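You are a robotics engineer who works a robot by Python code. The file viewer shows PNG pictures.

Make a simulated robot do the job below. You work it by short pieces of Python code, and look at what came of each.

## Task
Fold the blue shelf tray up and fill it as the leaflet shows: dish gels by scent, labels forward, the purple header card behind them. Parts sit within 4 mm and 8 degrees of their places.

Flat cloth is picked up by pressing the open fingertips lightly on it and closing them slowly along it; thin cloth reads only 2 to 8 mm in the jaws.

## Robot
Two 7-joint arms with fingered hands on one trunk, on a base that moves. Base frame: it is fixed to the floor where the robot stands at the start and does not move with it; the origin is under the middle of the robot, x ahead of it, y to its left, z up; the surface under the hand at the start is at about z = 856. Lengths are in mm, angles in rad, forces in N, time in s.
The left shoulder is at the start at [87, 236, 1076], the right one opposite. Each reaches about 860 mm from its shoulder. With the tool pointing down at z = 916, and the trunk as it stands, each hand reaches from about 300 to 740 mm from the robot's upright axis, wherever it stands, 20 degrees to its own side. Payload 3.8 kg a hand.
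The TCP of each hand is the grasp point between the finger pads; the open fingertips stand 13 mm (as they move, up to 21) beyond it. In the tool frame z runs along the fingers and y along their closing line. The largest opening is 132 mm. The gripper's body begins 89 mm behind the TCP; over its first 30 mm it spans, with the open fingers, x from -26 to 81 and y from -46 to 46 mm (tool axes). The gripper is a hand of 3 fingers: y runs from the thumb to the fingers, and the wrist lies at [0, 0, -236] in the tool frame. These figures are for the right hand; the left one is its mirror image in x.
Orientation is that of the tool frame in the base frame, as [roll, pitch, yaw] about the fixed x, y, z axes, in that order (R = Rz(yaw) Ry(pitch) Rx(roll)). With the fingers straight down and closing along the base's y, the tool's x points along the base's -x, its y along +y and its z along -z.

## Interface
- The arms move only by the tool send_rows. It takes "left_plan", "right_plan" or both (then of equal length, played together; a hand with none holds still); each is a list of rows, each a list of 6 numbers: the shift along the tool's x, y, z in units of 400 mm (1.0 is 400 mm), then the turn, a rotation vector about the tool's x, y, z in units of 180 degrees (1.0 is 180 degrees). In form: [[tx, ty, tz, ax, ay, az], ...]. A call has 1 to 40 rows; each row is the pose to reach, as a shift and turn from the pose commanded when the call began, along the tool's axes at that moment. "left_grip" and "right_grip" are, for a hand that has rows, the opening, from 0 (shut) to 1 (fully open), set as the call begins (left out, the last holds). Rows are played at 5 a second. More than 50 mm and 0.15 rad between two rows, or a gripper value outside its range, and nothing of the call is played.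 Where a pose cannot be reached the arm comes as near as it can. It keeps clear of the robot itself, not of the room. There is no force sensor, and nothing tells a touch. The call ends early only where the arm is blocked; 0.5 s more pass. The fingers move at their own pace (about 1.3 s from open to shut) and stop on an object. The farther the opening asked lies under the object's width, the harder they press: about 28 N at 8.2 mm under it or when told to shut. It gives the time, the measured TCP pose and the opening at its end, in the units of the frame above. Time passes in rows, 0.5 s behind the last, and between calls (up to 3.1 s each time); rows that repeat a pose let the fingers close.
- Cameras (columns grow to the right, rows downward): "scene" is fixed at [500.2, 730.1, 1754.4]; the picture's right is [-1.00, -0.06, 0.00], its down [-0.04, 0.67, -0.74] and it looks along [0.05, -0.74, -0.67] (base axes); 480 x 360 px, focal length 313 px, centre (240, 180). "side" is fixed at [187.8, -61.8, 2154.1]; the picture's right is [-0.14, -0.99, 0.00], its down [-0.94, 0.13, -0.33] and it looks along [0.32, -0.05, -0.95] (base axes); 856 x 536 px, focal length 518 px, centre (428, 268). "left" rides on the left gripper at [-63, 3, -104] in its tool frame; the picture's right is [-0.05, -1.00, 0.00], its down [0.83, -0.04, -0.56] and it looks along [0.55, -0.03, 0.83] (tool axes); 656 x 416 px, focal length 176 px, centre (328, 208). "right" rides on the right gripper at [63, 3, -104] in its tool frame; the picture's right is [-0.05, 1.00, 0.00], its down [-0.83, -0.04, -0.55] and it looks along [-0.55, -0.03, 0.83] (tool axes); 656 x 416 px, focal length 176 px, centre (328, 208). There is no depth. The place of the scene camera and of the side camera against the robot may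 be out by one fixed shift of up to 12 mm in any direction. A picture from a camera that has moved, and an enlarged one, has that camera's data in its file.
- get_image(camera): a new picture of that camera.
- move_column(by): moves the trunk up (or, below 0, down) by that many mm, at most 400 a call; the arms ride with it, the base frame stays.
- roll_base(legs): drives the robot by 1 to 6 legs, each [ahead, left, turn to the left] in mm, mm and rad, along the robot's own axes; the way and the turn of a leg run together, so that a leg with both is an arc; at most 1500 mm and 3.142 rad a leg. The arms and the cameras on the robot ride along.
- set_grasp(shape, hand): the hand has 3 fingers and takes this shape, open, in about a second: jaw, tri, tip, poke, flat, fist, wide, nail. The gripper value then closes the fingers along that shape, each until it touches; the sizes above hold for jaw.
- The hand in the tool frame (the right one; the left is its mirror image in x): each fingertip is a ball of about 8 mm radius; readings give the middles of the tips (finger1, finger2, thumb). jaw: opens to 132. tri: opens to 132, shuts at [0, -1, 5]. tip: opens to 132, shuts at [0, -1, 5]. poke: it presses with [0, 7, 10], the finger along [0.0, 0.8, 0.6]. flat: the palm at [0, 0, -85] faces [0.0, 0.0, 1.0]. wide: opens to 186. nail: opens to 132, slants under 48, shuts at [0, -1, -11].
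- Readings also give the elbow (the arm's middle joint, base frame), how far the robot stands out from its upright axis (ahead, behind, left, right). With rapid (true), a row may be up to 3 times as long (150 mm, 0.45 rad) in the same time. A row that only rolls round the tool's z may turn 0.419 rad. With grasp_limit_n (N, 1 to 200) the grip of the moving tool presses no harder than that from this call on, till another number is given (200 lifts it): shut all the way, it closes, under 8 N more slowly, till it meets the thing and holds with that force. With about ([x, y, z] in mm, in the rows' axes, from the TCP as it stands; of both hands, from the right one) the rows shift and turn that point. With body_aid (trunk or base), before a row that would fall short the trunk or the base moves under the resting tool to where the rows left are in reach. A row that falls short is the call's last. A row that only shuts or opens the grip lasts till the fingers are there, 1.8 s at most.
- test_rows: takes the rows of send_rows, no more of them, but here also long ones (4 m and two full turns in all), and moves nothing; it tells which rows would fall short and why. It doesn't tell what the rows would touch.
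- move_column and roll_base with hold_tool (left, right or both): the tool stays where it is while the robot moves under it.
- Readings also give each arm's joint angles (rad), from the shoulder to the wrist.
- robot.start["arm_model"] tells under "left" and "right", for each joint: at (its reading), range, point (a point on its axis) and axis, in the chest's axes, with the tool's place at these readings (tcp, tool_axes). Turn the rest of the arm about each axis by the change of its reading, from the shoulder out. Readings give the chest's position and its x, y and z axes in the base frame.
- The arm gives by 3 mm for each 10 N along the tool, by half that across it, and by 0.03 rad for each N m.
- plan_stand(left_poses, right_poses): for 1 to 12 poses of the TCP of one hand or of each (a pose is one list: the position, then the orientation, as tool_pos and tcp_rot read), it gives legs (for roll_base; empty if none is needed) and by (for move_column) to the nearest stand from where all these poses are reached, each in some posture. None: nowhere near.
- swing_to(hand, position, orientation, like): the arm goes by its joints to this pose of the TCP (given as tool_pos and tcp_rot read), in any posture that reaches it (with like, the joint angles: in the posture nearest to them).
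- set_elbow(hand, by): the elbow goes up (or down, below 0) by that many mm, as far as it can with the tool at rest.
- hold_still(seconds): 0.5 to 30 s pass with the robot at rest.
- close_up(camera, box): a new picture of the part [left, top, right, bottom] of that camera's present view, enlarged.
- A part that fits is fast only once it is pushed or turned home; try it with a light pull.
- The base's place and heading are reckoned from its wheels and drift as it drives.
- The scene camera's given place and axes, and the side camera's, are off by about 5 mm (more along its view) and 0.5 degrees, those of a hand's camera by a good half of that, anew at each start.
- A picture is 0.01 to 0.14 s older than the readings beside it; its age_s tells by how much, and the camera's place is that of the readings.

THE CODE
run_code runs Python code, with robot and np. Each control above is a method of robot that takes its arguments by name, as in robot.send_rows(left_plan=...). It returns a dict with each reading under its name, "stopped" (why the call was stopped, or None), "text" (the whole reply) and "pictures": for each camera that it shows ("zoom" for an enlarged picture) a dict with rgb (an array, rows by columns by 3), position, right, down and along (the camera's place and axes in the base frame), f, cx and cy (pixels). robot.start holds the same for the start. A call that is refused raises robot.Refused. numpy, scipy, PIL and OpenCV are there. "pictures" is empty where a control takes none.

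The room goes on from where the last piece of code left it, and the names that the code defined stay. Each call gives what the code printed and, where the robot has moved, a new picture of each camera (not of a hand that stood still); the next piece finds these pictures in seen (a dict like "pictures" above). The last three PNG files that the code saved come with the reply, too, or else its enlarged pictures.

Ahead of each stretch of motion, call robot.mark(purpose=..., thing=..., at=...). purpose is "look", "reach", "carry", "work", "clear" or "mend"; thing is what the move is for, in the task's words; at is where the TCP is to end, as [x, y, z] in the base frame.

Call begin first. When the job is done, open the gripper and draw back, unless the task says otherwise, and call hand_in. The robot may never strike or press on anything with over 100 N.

Request:
begin()

```text
The code runs in /workdir/runs/start0.
time_s: 0.0
left_tool_pos: [395.9, 191.2, 987.4]
left_tcp_rot: [3.141, -0.001, -3.141]
left_finger_gap: 132.0
left_shape: jaw
left_fingertips: [[-11.8, 73.4, 4.5], [12.1, 74.1, 4.7], [0.5, -75.0, 4.8]]
left_joint angles: [1.735, 1.22, -0.649, 2.161, -1.248, 1.97, -0.157]
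left_elbow: [324.8, 453.2, 1098.0]
right_tool_pos: [351.5, -122.1, 1202.2]
right_tcp_rot: [3.139, -0.002, 3.139]
right_finger_gap: 132.0
right_shape: jaw
right_fingertips: [[12.7, 74.6, 4.6], [-12.2, 73.9, 5.4], [0.8, -74.7, 3.6]]
right_joint angles: [2.667, 1.131, -1.175, 1.721, 2.356, -2.011, -0.14]
right_elbow: [295.9, -377.8, 1294.1]
trunk travel left (down, up): [-375.0, 107.0]
robot x, y, heading: [-1.0, 2.0, -0.0]
stands out: [483.0, 280.0, 527.0, 447.0]
chest position: [40.4, -0.7, 1072.4]
chest axes: [[0.8929, 0.0, -0.4503], [0.0, 1.0, 0.0], [0.4503, 0.0, 0.8929]]
at 0 s; pictures: scene, right, left, side
```

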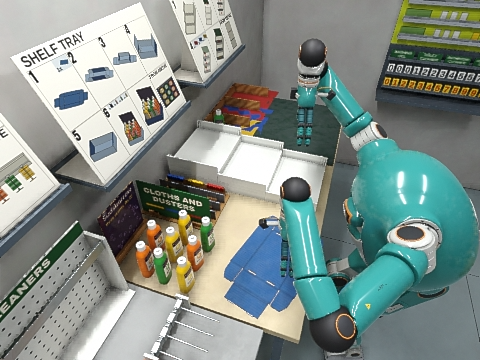

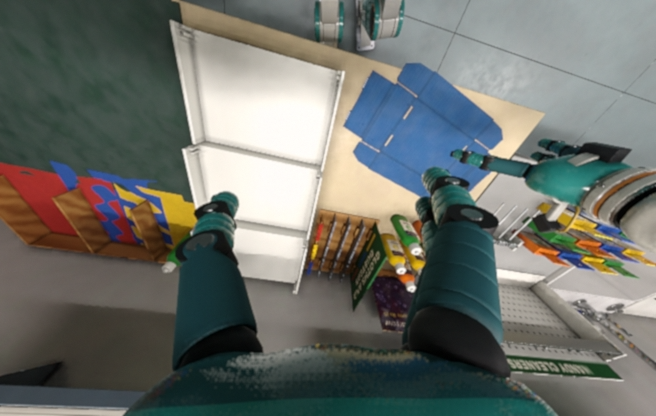

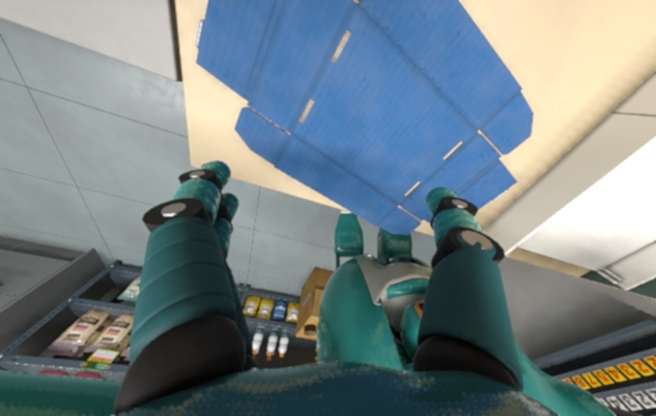

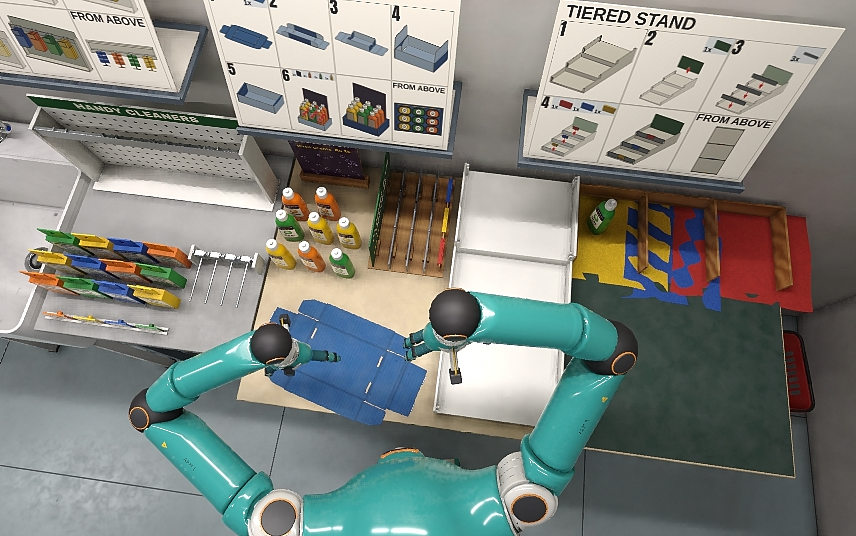

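```python
from PIL import Image
import numpy as np
def save(p,name,scale=1):
    im=Image.fromarray(np.asarray(p['rgb']).astype(np.uint8))
    if scale!=1: im=im.resize((int(im.width*scale),int(im.height*scale)),Image.LANCZOS)
    im.save(name)
r=robot.close_up(camera='scene',box=[0,0,200,190]); z=r['pictures']['zoom']; save(z,'a.png'); print(z['rgb'].shape, {k:v for k,v in z.items() if k!='rgb'})
r=robot.close_up(camera='side',box=[200,0,470,160]); z=r['pictures']['zoom']; save(z,'b.png'); print(z['rgb'].shape)
r=robot.close_up(camera='side',box=[230,130,470,430]); z=r['pictures']['zoom']; save(z,'c.png'); print(z['rgb'].shape)
print(robot.start.keys())
print(robot.start['arm_model'])
```

```text
(360, 480, 3) {'position': array([ 500.2,  730.1, 1754.4]), 'right': array([-0.9979, -0.0649,  0.    ]), 'down': array([-0.0434,  0.6677, -0.7432]), 'along': array([ 0.0482, -0.7416, -0.6691]), 'f': 593.0, 'cx': 454.7, 'cy': 341.1, 'age_s': 0.04}
(536, 856, 3)
(536, 856, 3)
dict_keys(['stopped', 'text', 'time_s', 'left_tool_pos', 'left_tcp_rot', 'left_finger_gap', 'left_shape', 'left_fingertips', 'left_joint angles', 'left_elbow', 'right_tool_pos', 'right_tcp_rot', 'right_finger_gap', 'right_shape', 'right_fingertips', 'right_joint angles', 'right_elbow', 'trunk travel left (down, up)', 'robot x, y, heading', 'stands out', 'chest position', 'chest axes', 'pictures', 'arm_model'])
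{'left': {'at': [1.73521, 1.22068, -0.64909, 2.16107, -1.24861, 1.97065, -0.15743], 'range': [[-1.15192, 2.96706], [-0.40143, 2.56563], [-2.56563, 2.56563], [0.03491, 2.51327], [-2.86234, 2.86234], [-2.00713, 2.00713], [-3.00197, 3.00197]], 'point': [[20.0, 173.9, 0.0], [40.1, 235.9, 22.7], [97.9, 306.6, 54.6], [242.8, 453.7, 150.3], [258.8, 375.1, 209.5], [249.4, 191.0, 293.0], [274.2, 191.0, 243.9]], 'axis': [[0.0, -0.9553, -0.2955], [-0.1636, -0.2915, 0.9425], [-0.5971, -0.7312, -0.3299], [0.7245, -0.3151, -0.6131], [0.0463, 0.9097, -0.4128], [0.8817, 0.157, 0.4448], [-0.4504, 0.0001, 0.8928]], 'slides': [False, False, False, False, False, False, False], 'tcp': [355.8, 191.0, 82.0], 'tool_axes': [[-0.8928, -0.0002, -0.4504], [-0.0001, 1.0, -0.0001], [0.4504, -0.0001, -0.8928]]}, 'right': {'at': [2.66756, 1.1308, -1.17461, 1.72159, 2.35654, -2.00992, -0.1398], 'range': [[-1.15192, 2.96706], [-0.40143, 2.56563], [-2.56563, 2.56563], [0.03491, 2.51327], [-2.86234, 2.86234], [-2.00713, 2.00713], [-3.00197, 3.00197]], 'point': [[20.0, -173.9, 0.0], [29.3, -231.5, 36.8], [59.1, -282.6, 113.4], [127.6, -377.4, 308.6], [129.0, -303.9, 376.0], [113.2, -122.7, 464.7], [137.9, -122.6, 415.6]], 'axis': [[0.0, -0.9553, 0.2955], [0.8897, -0.1349, -0.4361], [0.3078, -0.5283, 0.7913], [-0.9509, -0.199, 0.237], [-0.0781, 0.8954, 0.4384], [0.8843, -0.1408, 0.4452], [0.4499, 0.0016, -0.8931]], 'slides': [False, False, False, False, False, False, False], 'tcp': [219.5, -122.4, 253.6], 'tool_axes': [[-0.8931, 0.0015, -0.4499], [0.0006, 1.0, 0.0021], [0.4499, 0.0016, -0.8931]]}}
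at 0 s; pictures: a.png, b.png, c.png
```

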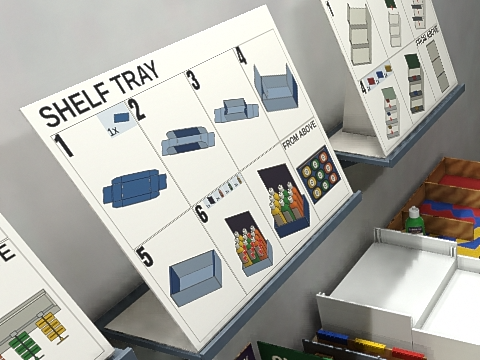

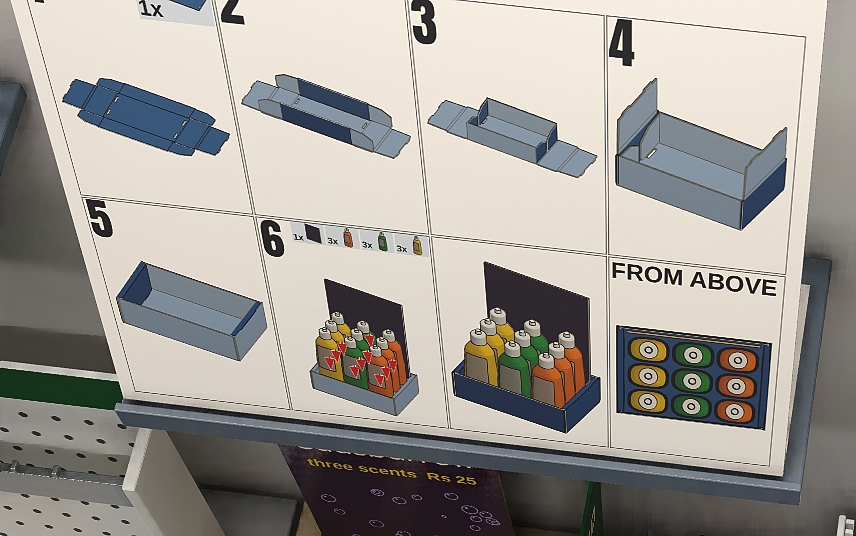

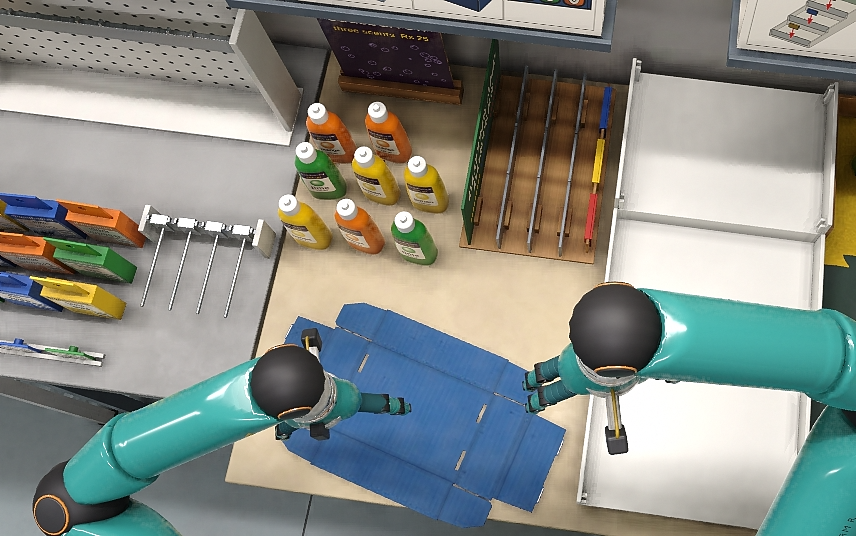

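```python
def cu(cam,box,name=None):
    r=robot.close_up(camera=cam,box=box); z=r['pictures']['zoom']
    if name: save(z,name)
    return z
z=cu('side',[210,0,345,85],'a.png')
z=cu('side',[325,0,460,85],'b.png')
z=cu('side',[280,60,455,150],'c.png')
```

```text
at 0 s; pictures: a.png, b.png, c.png
```

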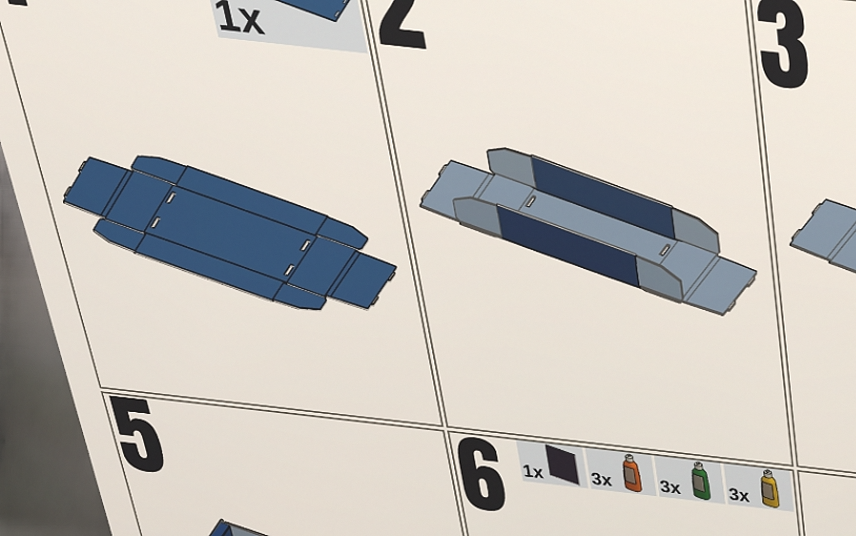

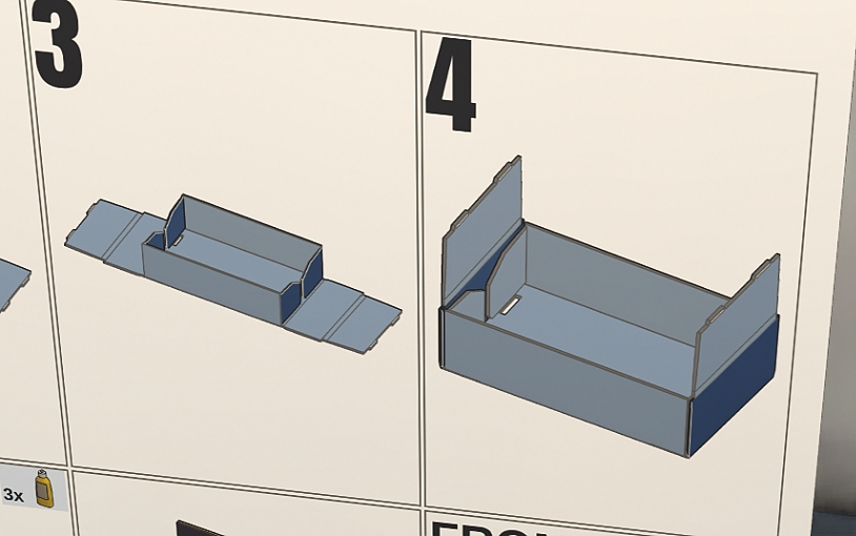

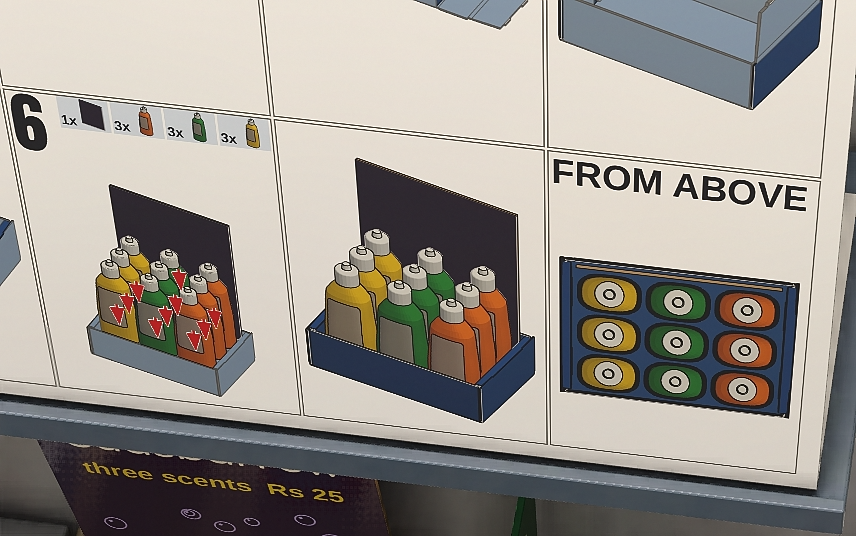

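```python
z=cu('side',[385,92,455,142],'a.png')
z=cu('side',[250,285,440,430],'b.png')
z=cu('side',[250,130,400,290],'c.png')
```

```text
at 0 s; pictures: a.png, b.png, c.png
```

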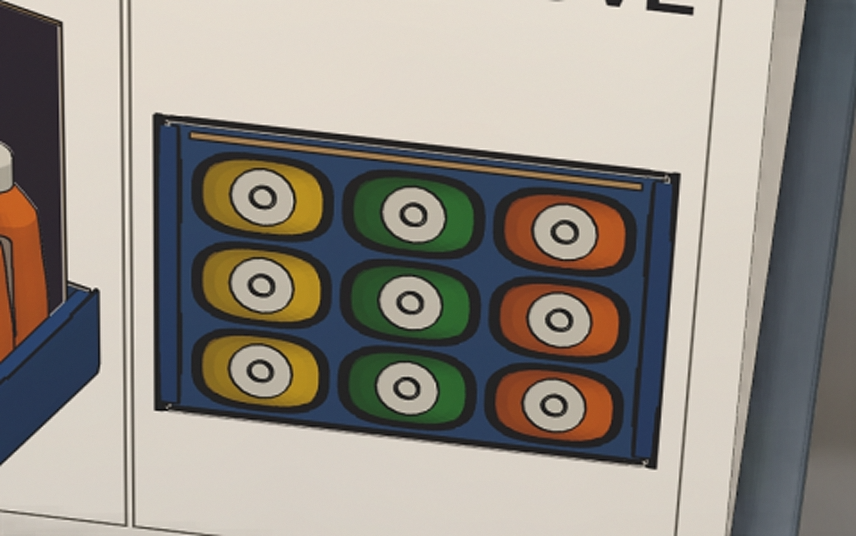

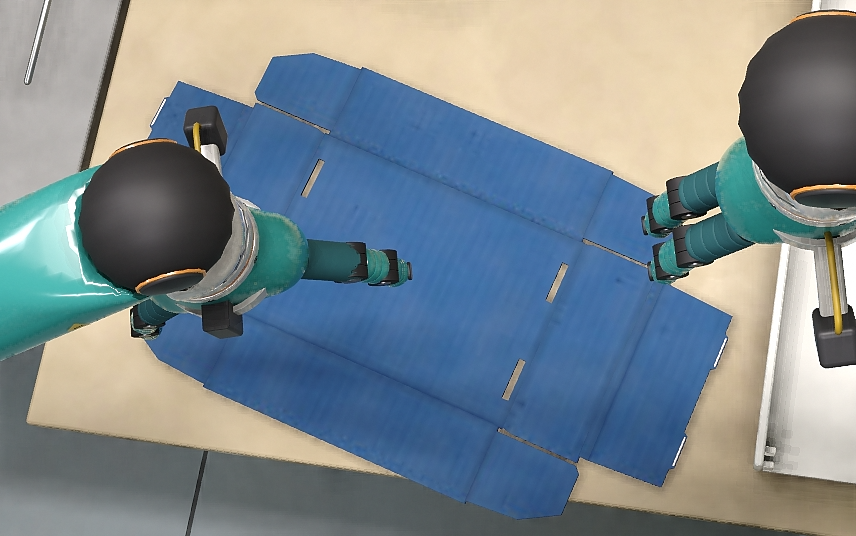

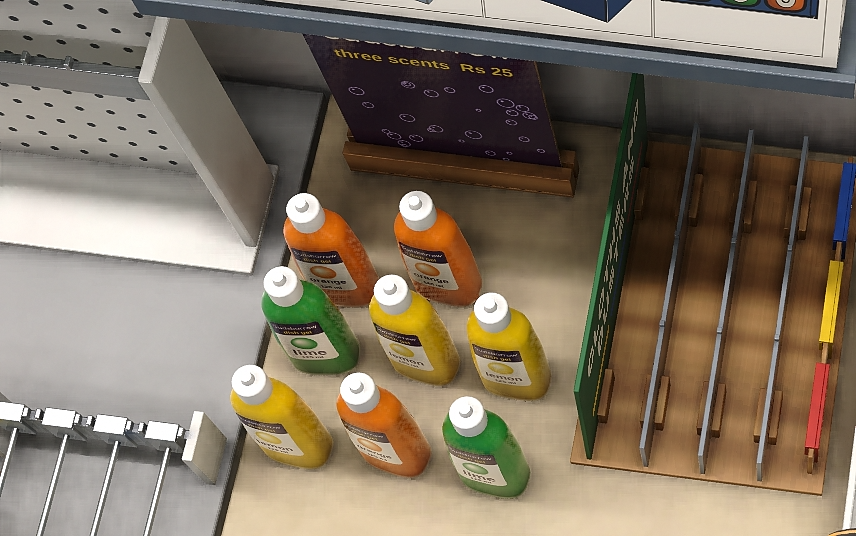

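```python
z=cu('scene',[205,210,325,330],'a.png')
z=cu('scene',[90,170,230,300],'b.png')
z=cu('side',[560,170,680,260],'c.png')
```

```text
at 0 s; pictures: a.png, b.png, c.png
```

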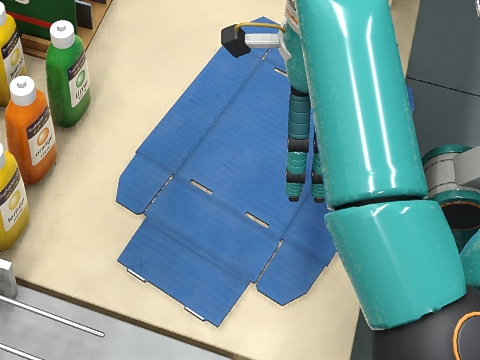

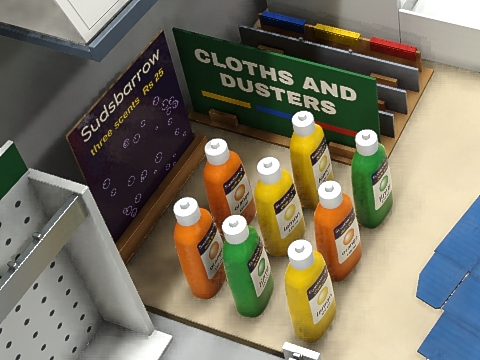

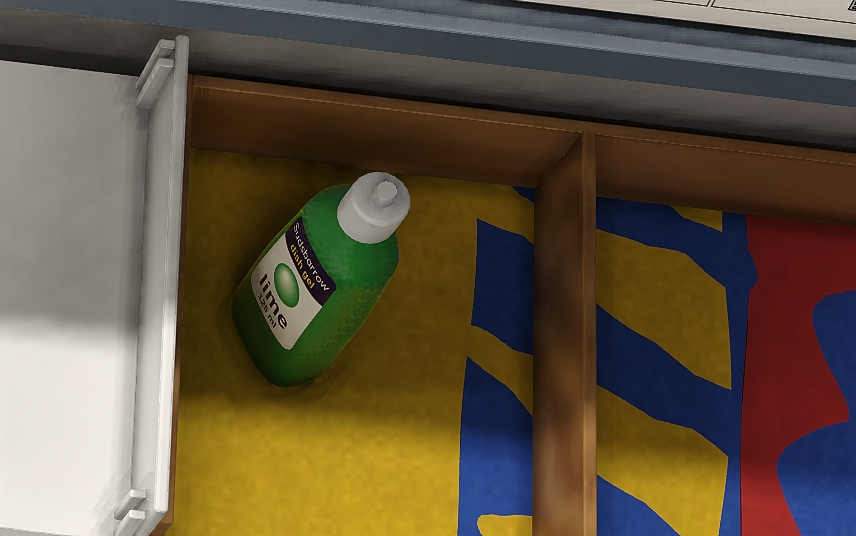

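```python
import cv2
from scipy.spatial.transform import Rotation as Rot
from PIL import ImageDraw
def ray(p,u,v):
    d=np.array(p['along'])+(u-p['cx'])/p['f']*np.array(p['right'])+(v-p['cy'])/p['f']*np.array(p['down'])
    return np.array(p['position'],float),d/np.linalg.norm(d)
def onz(p,u,v,z):
    o,d=ray(p,u,v); return o+d*(z-o[2])/d[2]
def proj(p,X):
    X=np.asarray(X,float)-np.array(p['position'])
    zc=X@np.array(p['along'])
    return np.stack([p['cx']+p['f']*(X@np.array(p['right']))/zc, p['cy']+p['f']*(X@np.array(p['down']))/zc],-1)
def tri(*obs):
    A=np.zeros((3,3));b=np.zeros(3)
    for p,u,v in obs:
        o,d=ray(p,u,v);M=np.eye(3)-np.outer(d,d);A+=M;b+=M@o
    X=np.linalg.solve(A,b)
    return X,[float(np.linalg.norm(np.cross(X-ray(*o)[0],ray(*o)[1]))) for o in obs]
def ortho(p,z,x0,x1,y0,y1,s=2,name=None,grid=50):
    # image up = +x, image left = +y
    H=int((x1-x0)*s);W=int((y1-y0)*s)
    xs=x1-(np.arange(H)+.5)/s; ys=y1-(np.arange(W)+.5)/s
    X=np.stack(list(np.meshgrid(xs,ys,indexing='ij'))+[np.full((H,W),z)],-1)
    uv=proj(p,X).astype(np.float32)
    im=cv2.remap(np.asarray(p['rgb']).astype(np.uint8),uv[...,0]-.5,uv[...,1]-.5,cv2.INTER_CUBIC)
    im=Image.fromarray(im)
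    if grid:
        d=ImageDraw.Draw(im)
        for x in range(int(np.ceil(x0/grid)*grid),int(x1)+1,grid):
            for y in range(int(np.ceil(y0/grid)*grid),int(y1)+1,grid):
                u=(y1-y)*s;v=(x1-x)*s
                d.line([u-4,v,u+4,v],fill=(255,0,0));d.line([u,v-4,u,v+4],fill=(255,0,0))
            d.text((2,(x1-x)*s-10),str(x),fill=(255,0,0))
        for y in range(int(np.ceil(y0/grid)*grid),int(y1)+1,grid):
            d.text(((y1-y)*s+2,2),str(y),fill=(255,0,0))
    if name: im.save(name)
    return im
S0=robot.start['pictures']
zs=cu('side',[250,285,440,430])
ortho(zs,858,200,600,-150,350,2,'a.png')
L0=robot.get_image(camera='left')['pictures']['left']
R0=robot.get_image(camera='right')['pictures']['right']
ortho(L0,858,200,600,-150,350,2,'b.png')
zr=cu('right',[320,40,530,210])
ortho(zr,858,200,600,-150,350,2,'c.png')
for k in S0: print(k,{a:b for a,b in S0[k].items() if a!='rgb'})
```

```text
scene {'position': array([ 500.2,  730.1, 1754.4]), 'right': array([-0.9979, -0.0649,  0.    ]), 'down': array([-0.0434,  0.6677, -0.7432]), 'along': array([ 0.0482, -0.7416, -0.6691]), 'f': 313.0, 'cx': 240.0, 'cy': 180.0, 'age_s': 0.04}
right {'position': array([ 289. , -119.2, 1306.8]), 'right': array([5.440e-02, 9.985e-01, 4.000e-04]), 'down': array([ 0.8303, -0.0455,  0.5554]), 'along': array([ 0.5546, -0.0299, -0.8315]), 'f': 175.7, 'cx': 328.0, 'cy': 208.0, 'age_s': 0.053}
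left {'position': array([ 460.1,  192.1, 1091.2]), 'right': array([ 0.0511, -0.9987,  0.0013]), 'down': array([-0.8314, -0.0418,  0.5541]), 'along': array([-0.5533, -0.0294, -0.8325]), 'f': 175.7, 'cx': 328.0, 'cy': 208.0, 'age_s': 0.049}
side {'position': array([ 187.8,  -61.8, 2154.1]), 'right': array([-0.1412, -0.99  ,  0.    ]), 'down': array([-0.9362,  0.1335, -0.3251]), 'along': array([ 0.3218, -0.0459, -0.9457]), 'f': 517.5, 'cx': 428.0, 'cy': 268.0, 'age_s': 0.04}
at 0 s; pictures: a.png, b.png, c.png
```

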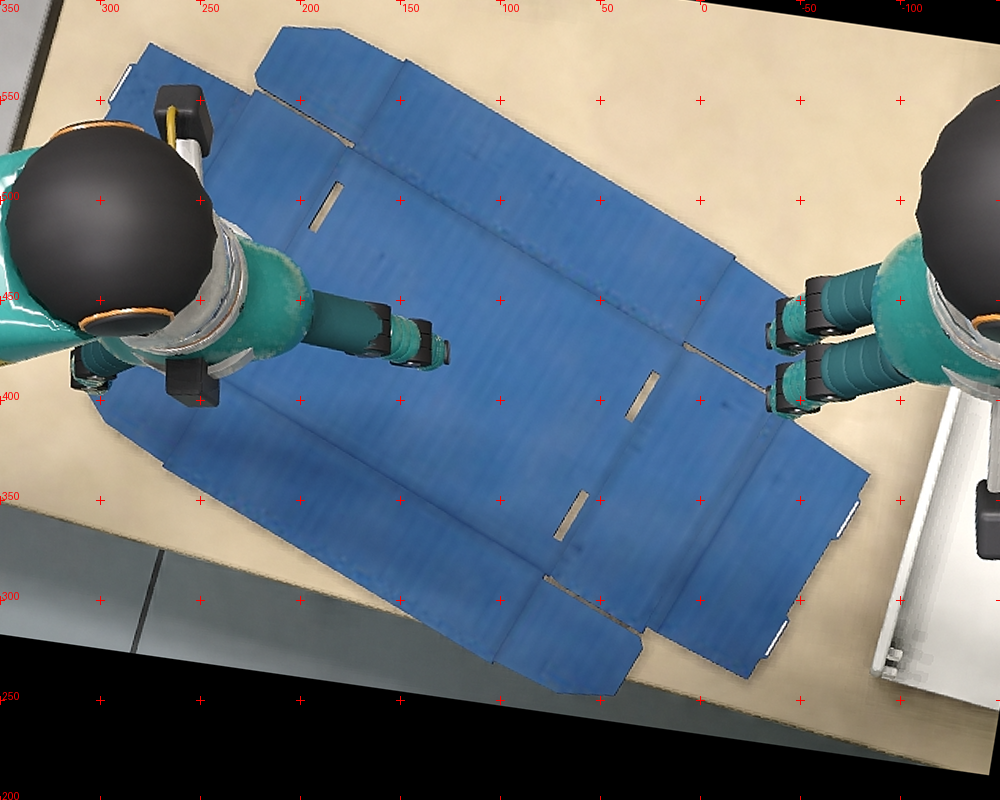

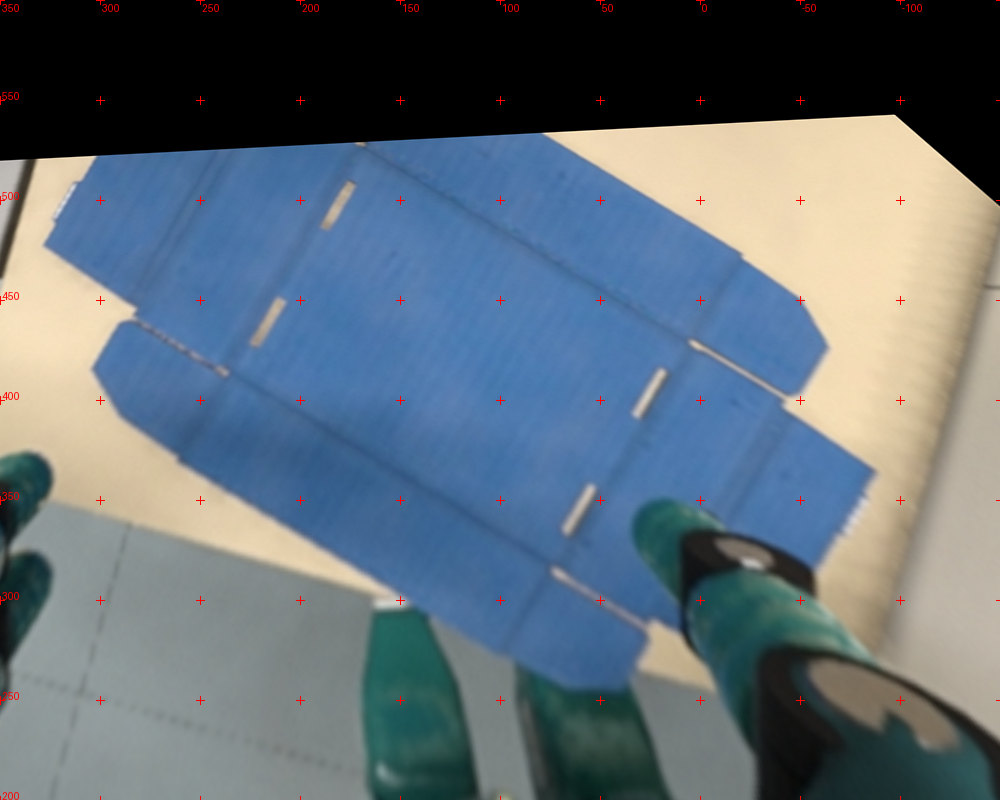

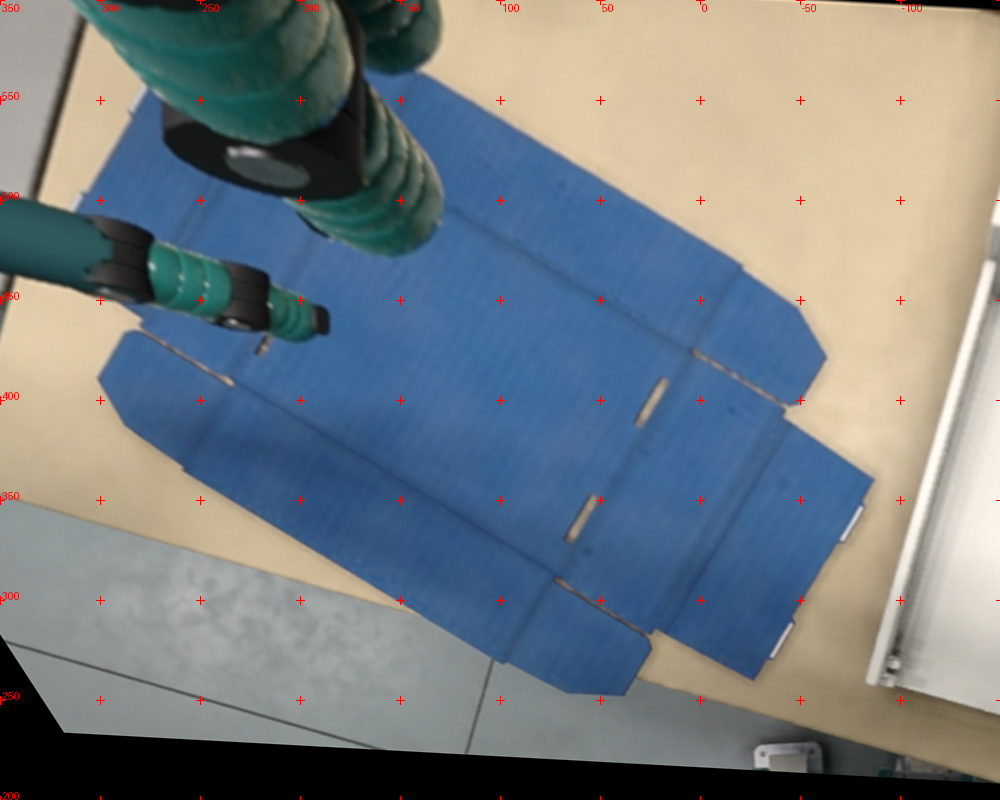

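```python
zl1=cu('left',[180,0,380,127],'a.png')
zl2=cu('left',[370,80,570,240],'b.png')
zs2=cu('side',[350,345,435,430],'c.png')
```

```text
at 0 s; pictures: a.png, b.png, c.png
```

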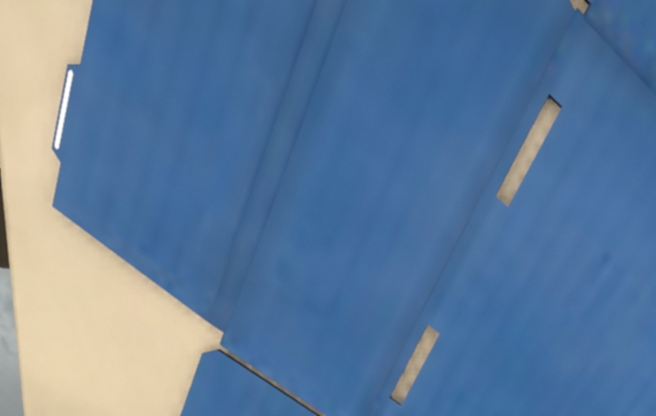

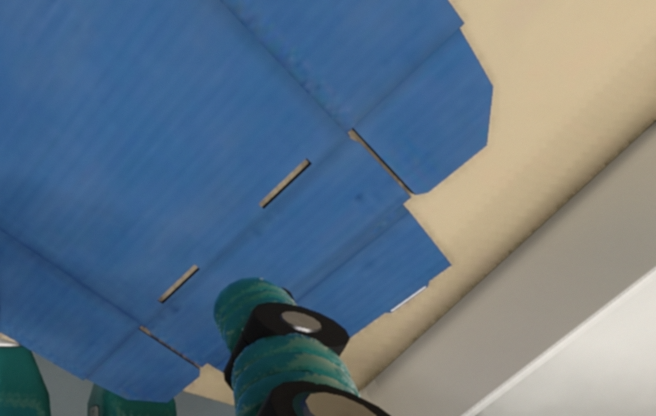

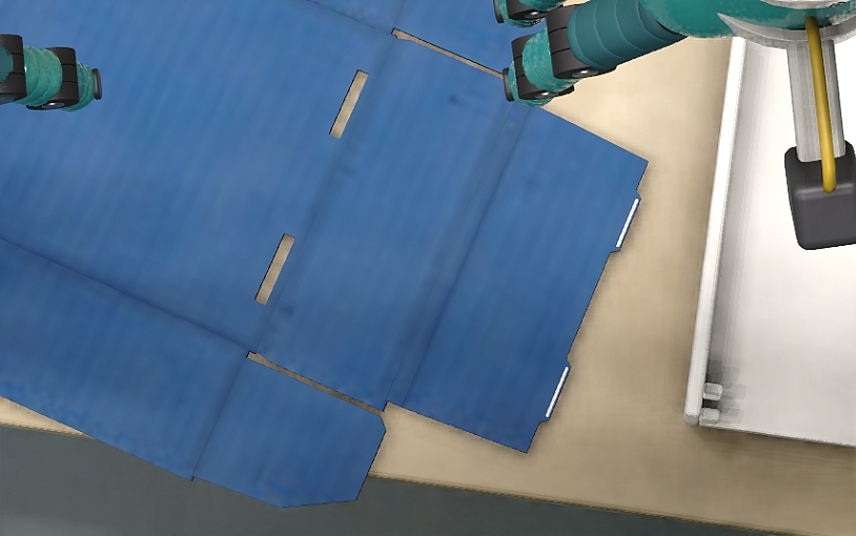

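```python
def tiles(cam,x0,y0,x1,y1,w):
    W,H={'scene':(480,360),'side':(856,536),'left':(656,416),'right':(656,416)}[cam]
    h=w*H/W
    nx=max(1,int(np.ceil((x1-x0)/(w*0.92))));ny=max(1,int(np.ceil((y1-y0)/(h*0.92))))
    out=[]
    for a in (np.linspace(x0,x1-w,nx) if nx>1 else [(x0+x1-w)/2]):
        for b in (np.linspace(y0,y1-h,ny) if ny>1 else [(y0+y1-h)/2]):
            a_=min(max(a,0),W-w);b_=min(max(b,0),H-h)
            z=robot.close_up(camera=cam,box=[int(a_),int(b_),int(a_+w),int(b_+h)])['pictures']['zoom']; z['cam']=cam
            out.append(z)
    return out
def mosaic(ts,base,box,s):
    x0,y0,x1,y1=box
    W=int((x1-x0)*s);H=int((y1-y0)*s)
    f=base['f']*s;cx=(base['cx']-x0)*s;cy=(base['cy']-y0)*s
    out=np.zeros((H,W,3),np.float32);ws=np.zeros((H,W),np.float32)
    uu,vv=np.meshgrid(np.arange(W)+.5,np.arange(H)+.5)
    for t in ts:
        mu=((uu-cx)/f*t['f']+t['cx']-.5).astype(np.float32);mv=((vv-cy)/f*t['f']+t['cy']-.5).astype(np.float32)
        h,w=t['rgb'].shape[:2]
        wt=np.clip(np.minimum(np.minimum(mu,w-1-mu),np.minimum(mv,h-1-mv)),0,30)
        out+=cv2.remap(np.asarray(t['rgb']).astype(np.float32),mu,mv,cv2.INTER_LINEAR)*wt[...,None];ws+=wt
    out/=np.maximum(ws,1e-6)[...,None]
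    p=dict(ts[0]);p.update(rgb=out.clip(0,255).astype(np.uint8),f=f,cx=cx,cy=cy);return p
def hires(cam,box,s):
    base=robot.get_image(camera=cam)['pictures'][cam]
    W=base['rgb'].shape[1]
    return mosaic(tiles(cam,*box,W/s),base,box,s)
H0={}
H0['side']=hires('side',[255,290,435,432],6)
H0['scene']=hires('scene',[215,215,315,325],6)
H0['left']=hires('left',[185,0,545,245],3)
H0['right']=hires('right',[335,55,510,205],5)
save(H0['scene'],'a.png',1.5);save(H0['left'],'b.png');save(H0['right'],'c.png')
```

```text
at 0 s; pictures: a.png, b.png, c.png
```

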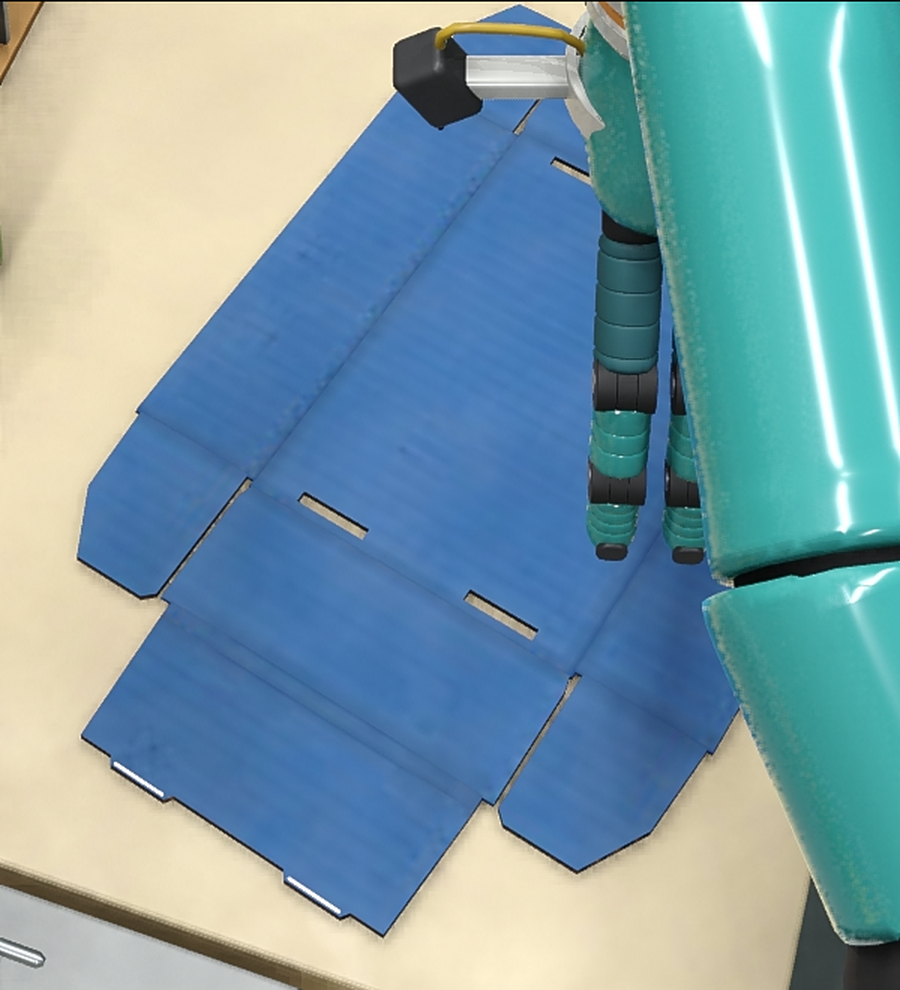

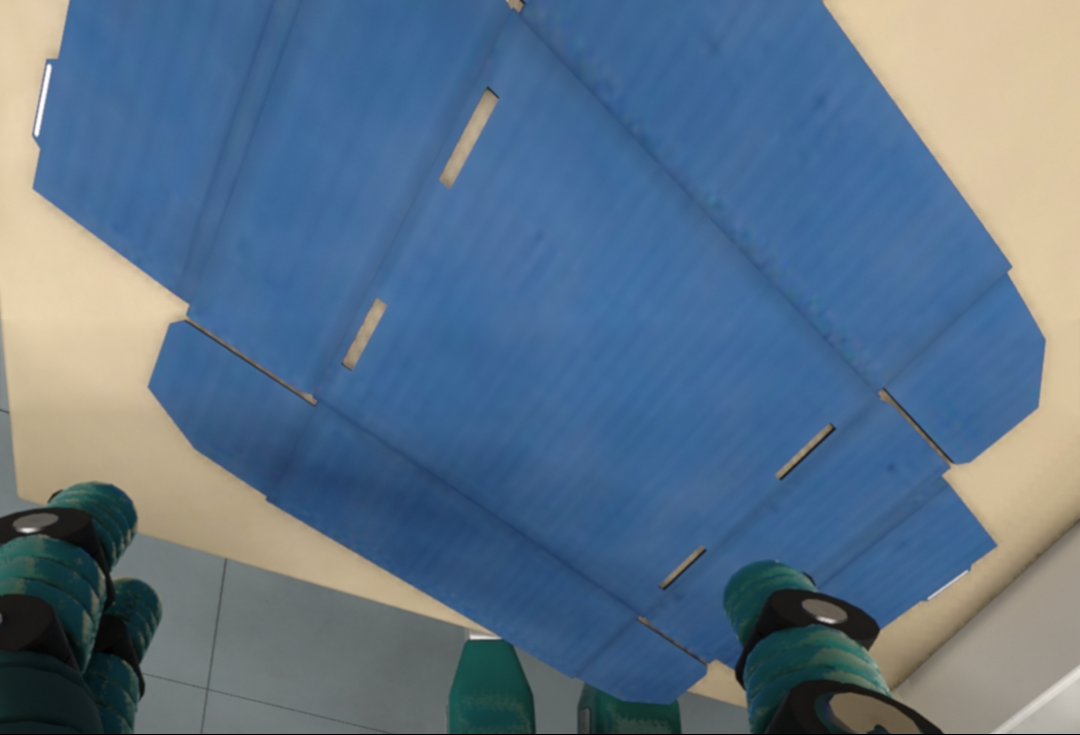

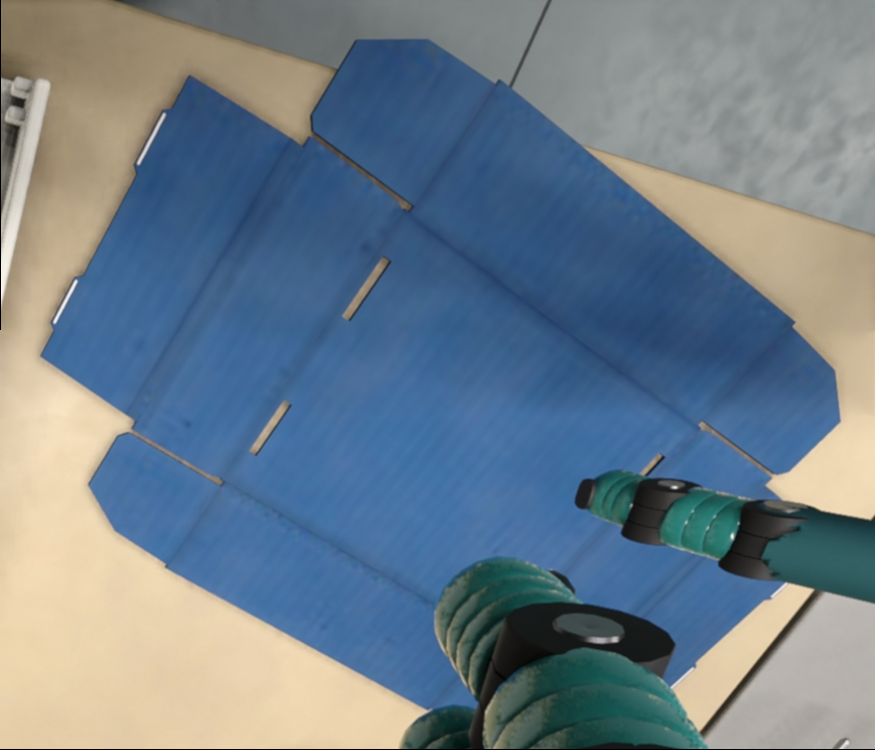

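```python
def frame(cx,cy,yaw,z=856):
    # yaw: direction of v (away from robot); u to the right
    v=np.array([np.cos(yaw),np.sin(yaw),0]);u=np.array([np.sin(yaw),-np.cos(yaw),0])
    T=np.eye(4);T[:3,0]=u;T[:3,1]=v;T[:3,2]=[0,0,1];T[:3,3]=[cx,cy,z];return T
def tf(T,P): return np.asarray(P,float)@T[:3,:3].T+T[:3,3]
def orthoT(p,T,w,u0,u1,v0,v1,s=2.4,name=None,grid=20):
    H=int((v1-v0)*s);W=int((u1-u0)*s)
    vs=v1-(np.arange(H)+.5)/s; us=u0+(np.arange(W)+.5)/s
    U,V=np.meshgrid(us,vs)
    uv=proj(p,tf(T,np.stack([U,V,np.full_like(U,w)],-1))).astype(np.float32)
    im=Image.fromarray(cv2.remap(np.asarray(p['rgb']).astype(np.uint8),uv[...,0]-.5,uv[...,1]-.5,cv2.INTER_CUBIC))
    if grid:
        d=ImageDraw.Draw(im)
        for a in range(int(np.ceil(u0/grid)*grid),int(u1)+1,grid):
            for b in range(int(np.ceil(v0/grid)*grid),int(v1)+1,grid):
                x=(a-u0)*s;y=(v1-b)*s
                d.line([x-2,y,x+2,y],fill=(255,0,0));d.line([x,y-2,x,y+2],fill=(255,0,0))
            d.text(((a-u0)*s-6,2),str(a),fill=(255,0,0))
        for b in range(int(np.ceil(v0/grid)*grid),int(v1)+1,grid): d.text((2,(v1-b)*s-5),str(b),fill=(255,0,0))
    if name: im.save(name)
    return im
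T0=frame(421.1,120.6,np.radians(-31))
orthoT(H0['side'],T0,2,0,220,-130,130,4,'a.png')
orthoT(H0['left'],T0,2,-220,220,-130,130,3,'b.png')
orthoT(H0['scene'],T0,2,-220,0,-130,130,4,'c.png')
```

```text
at 0 s; pictures: a.png, b.png, c.png
```

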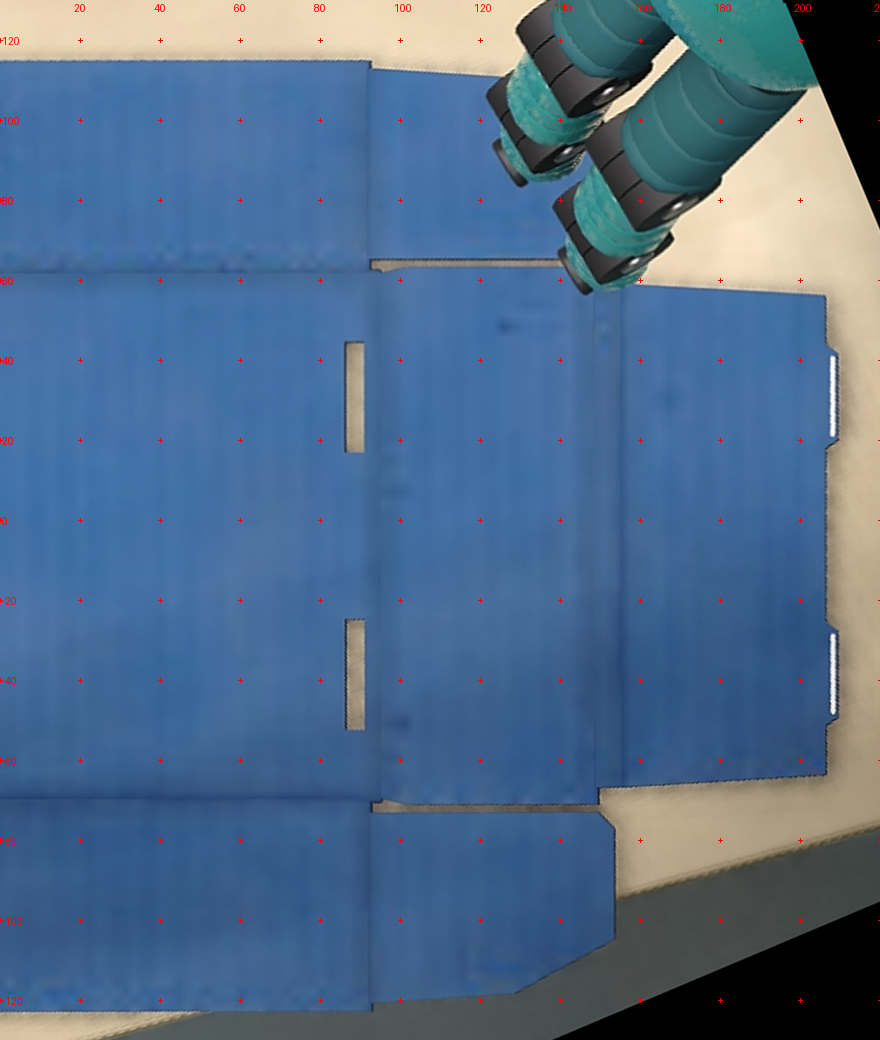

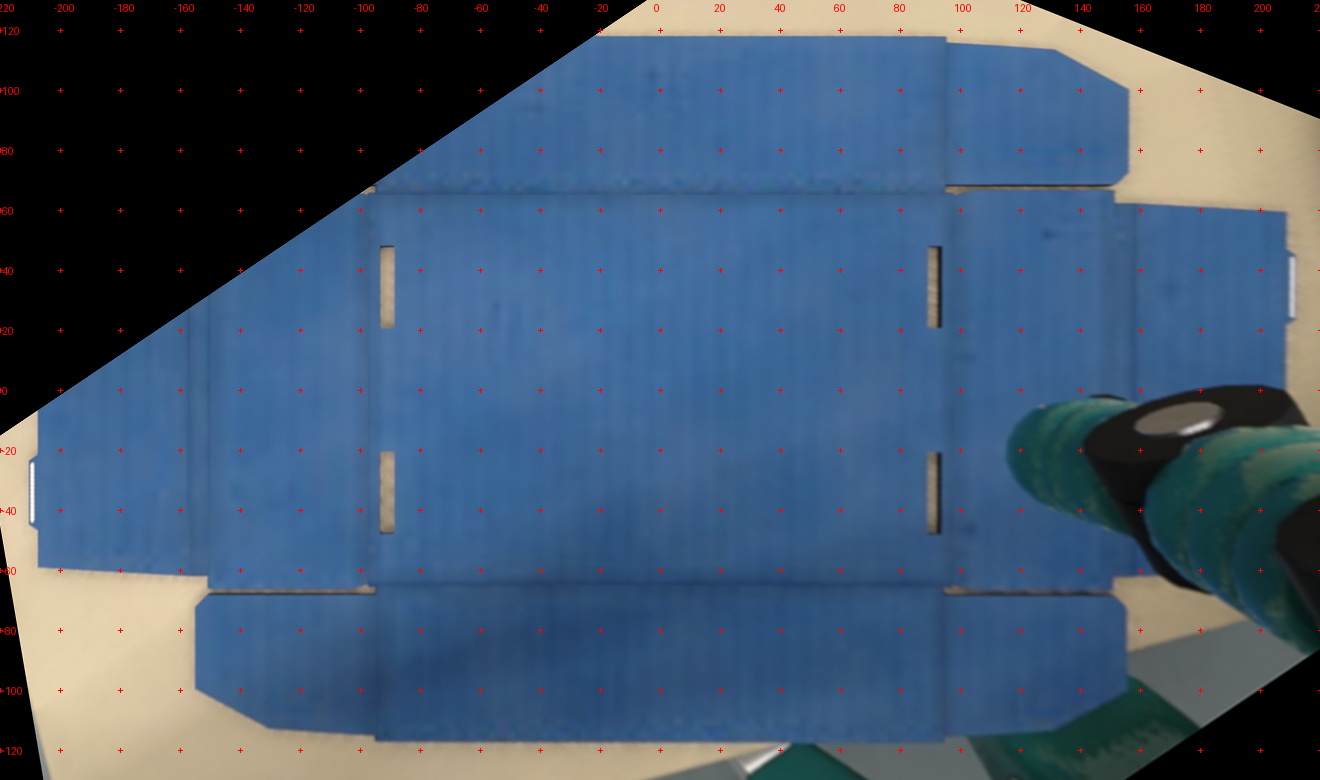

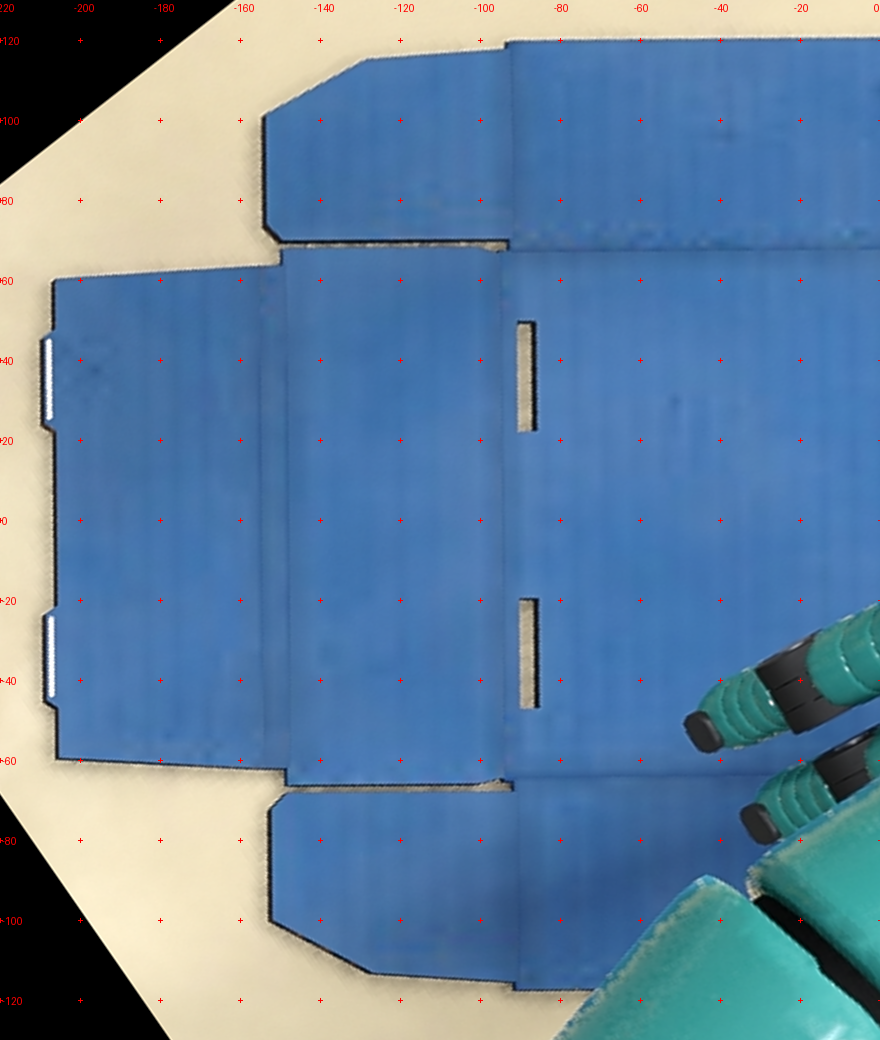

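```python
H0['sideB']=hires('side',[255,130,400,290],6)
H0['sceneB']=hires('scene',[90,170,230,300],6)
H0['rightB']=hires('right',[340,200,450,345],6)
save(H0['sideB'],'a.png');save(H0['sceneB'],'b.png');save(H0['rightB'],'c.png')
```

```text
at 0 s; pictures: a.png, b.png, c.png
```

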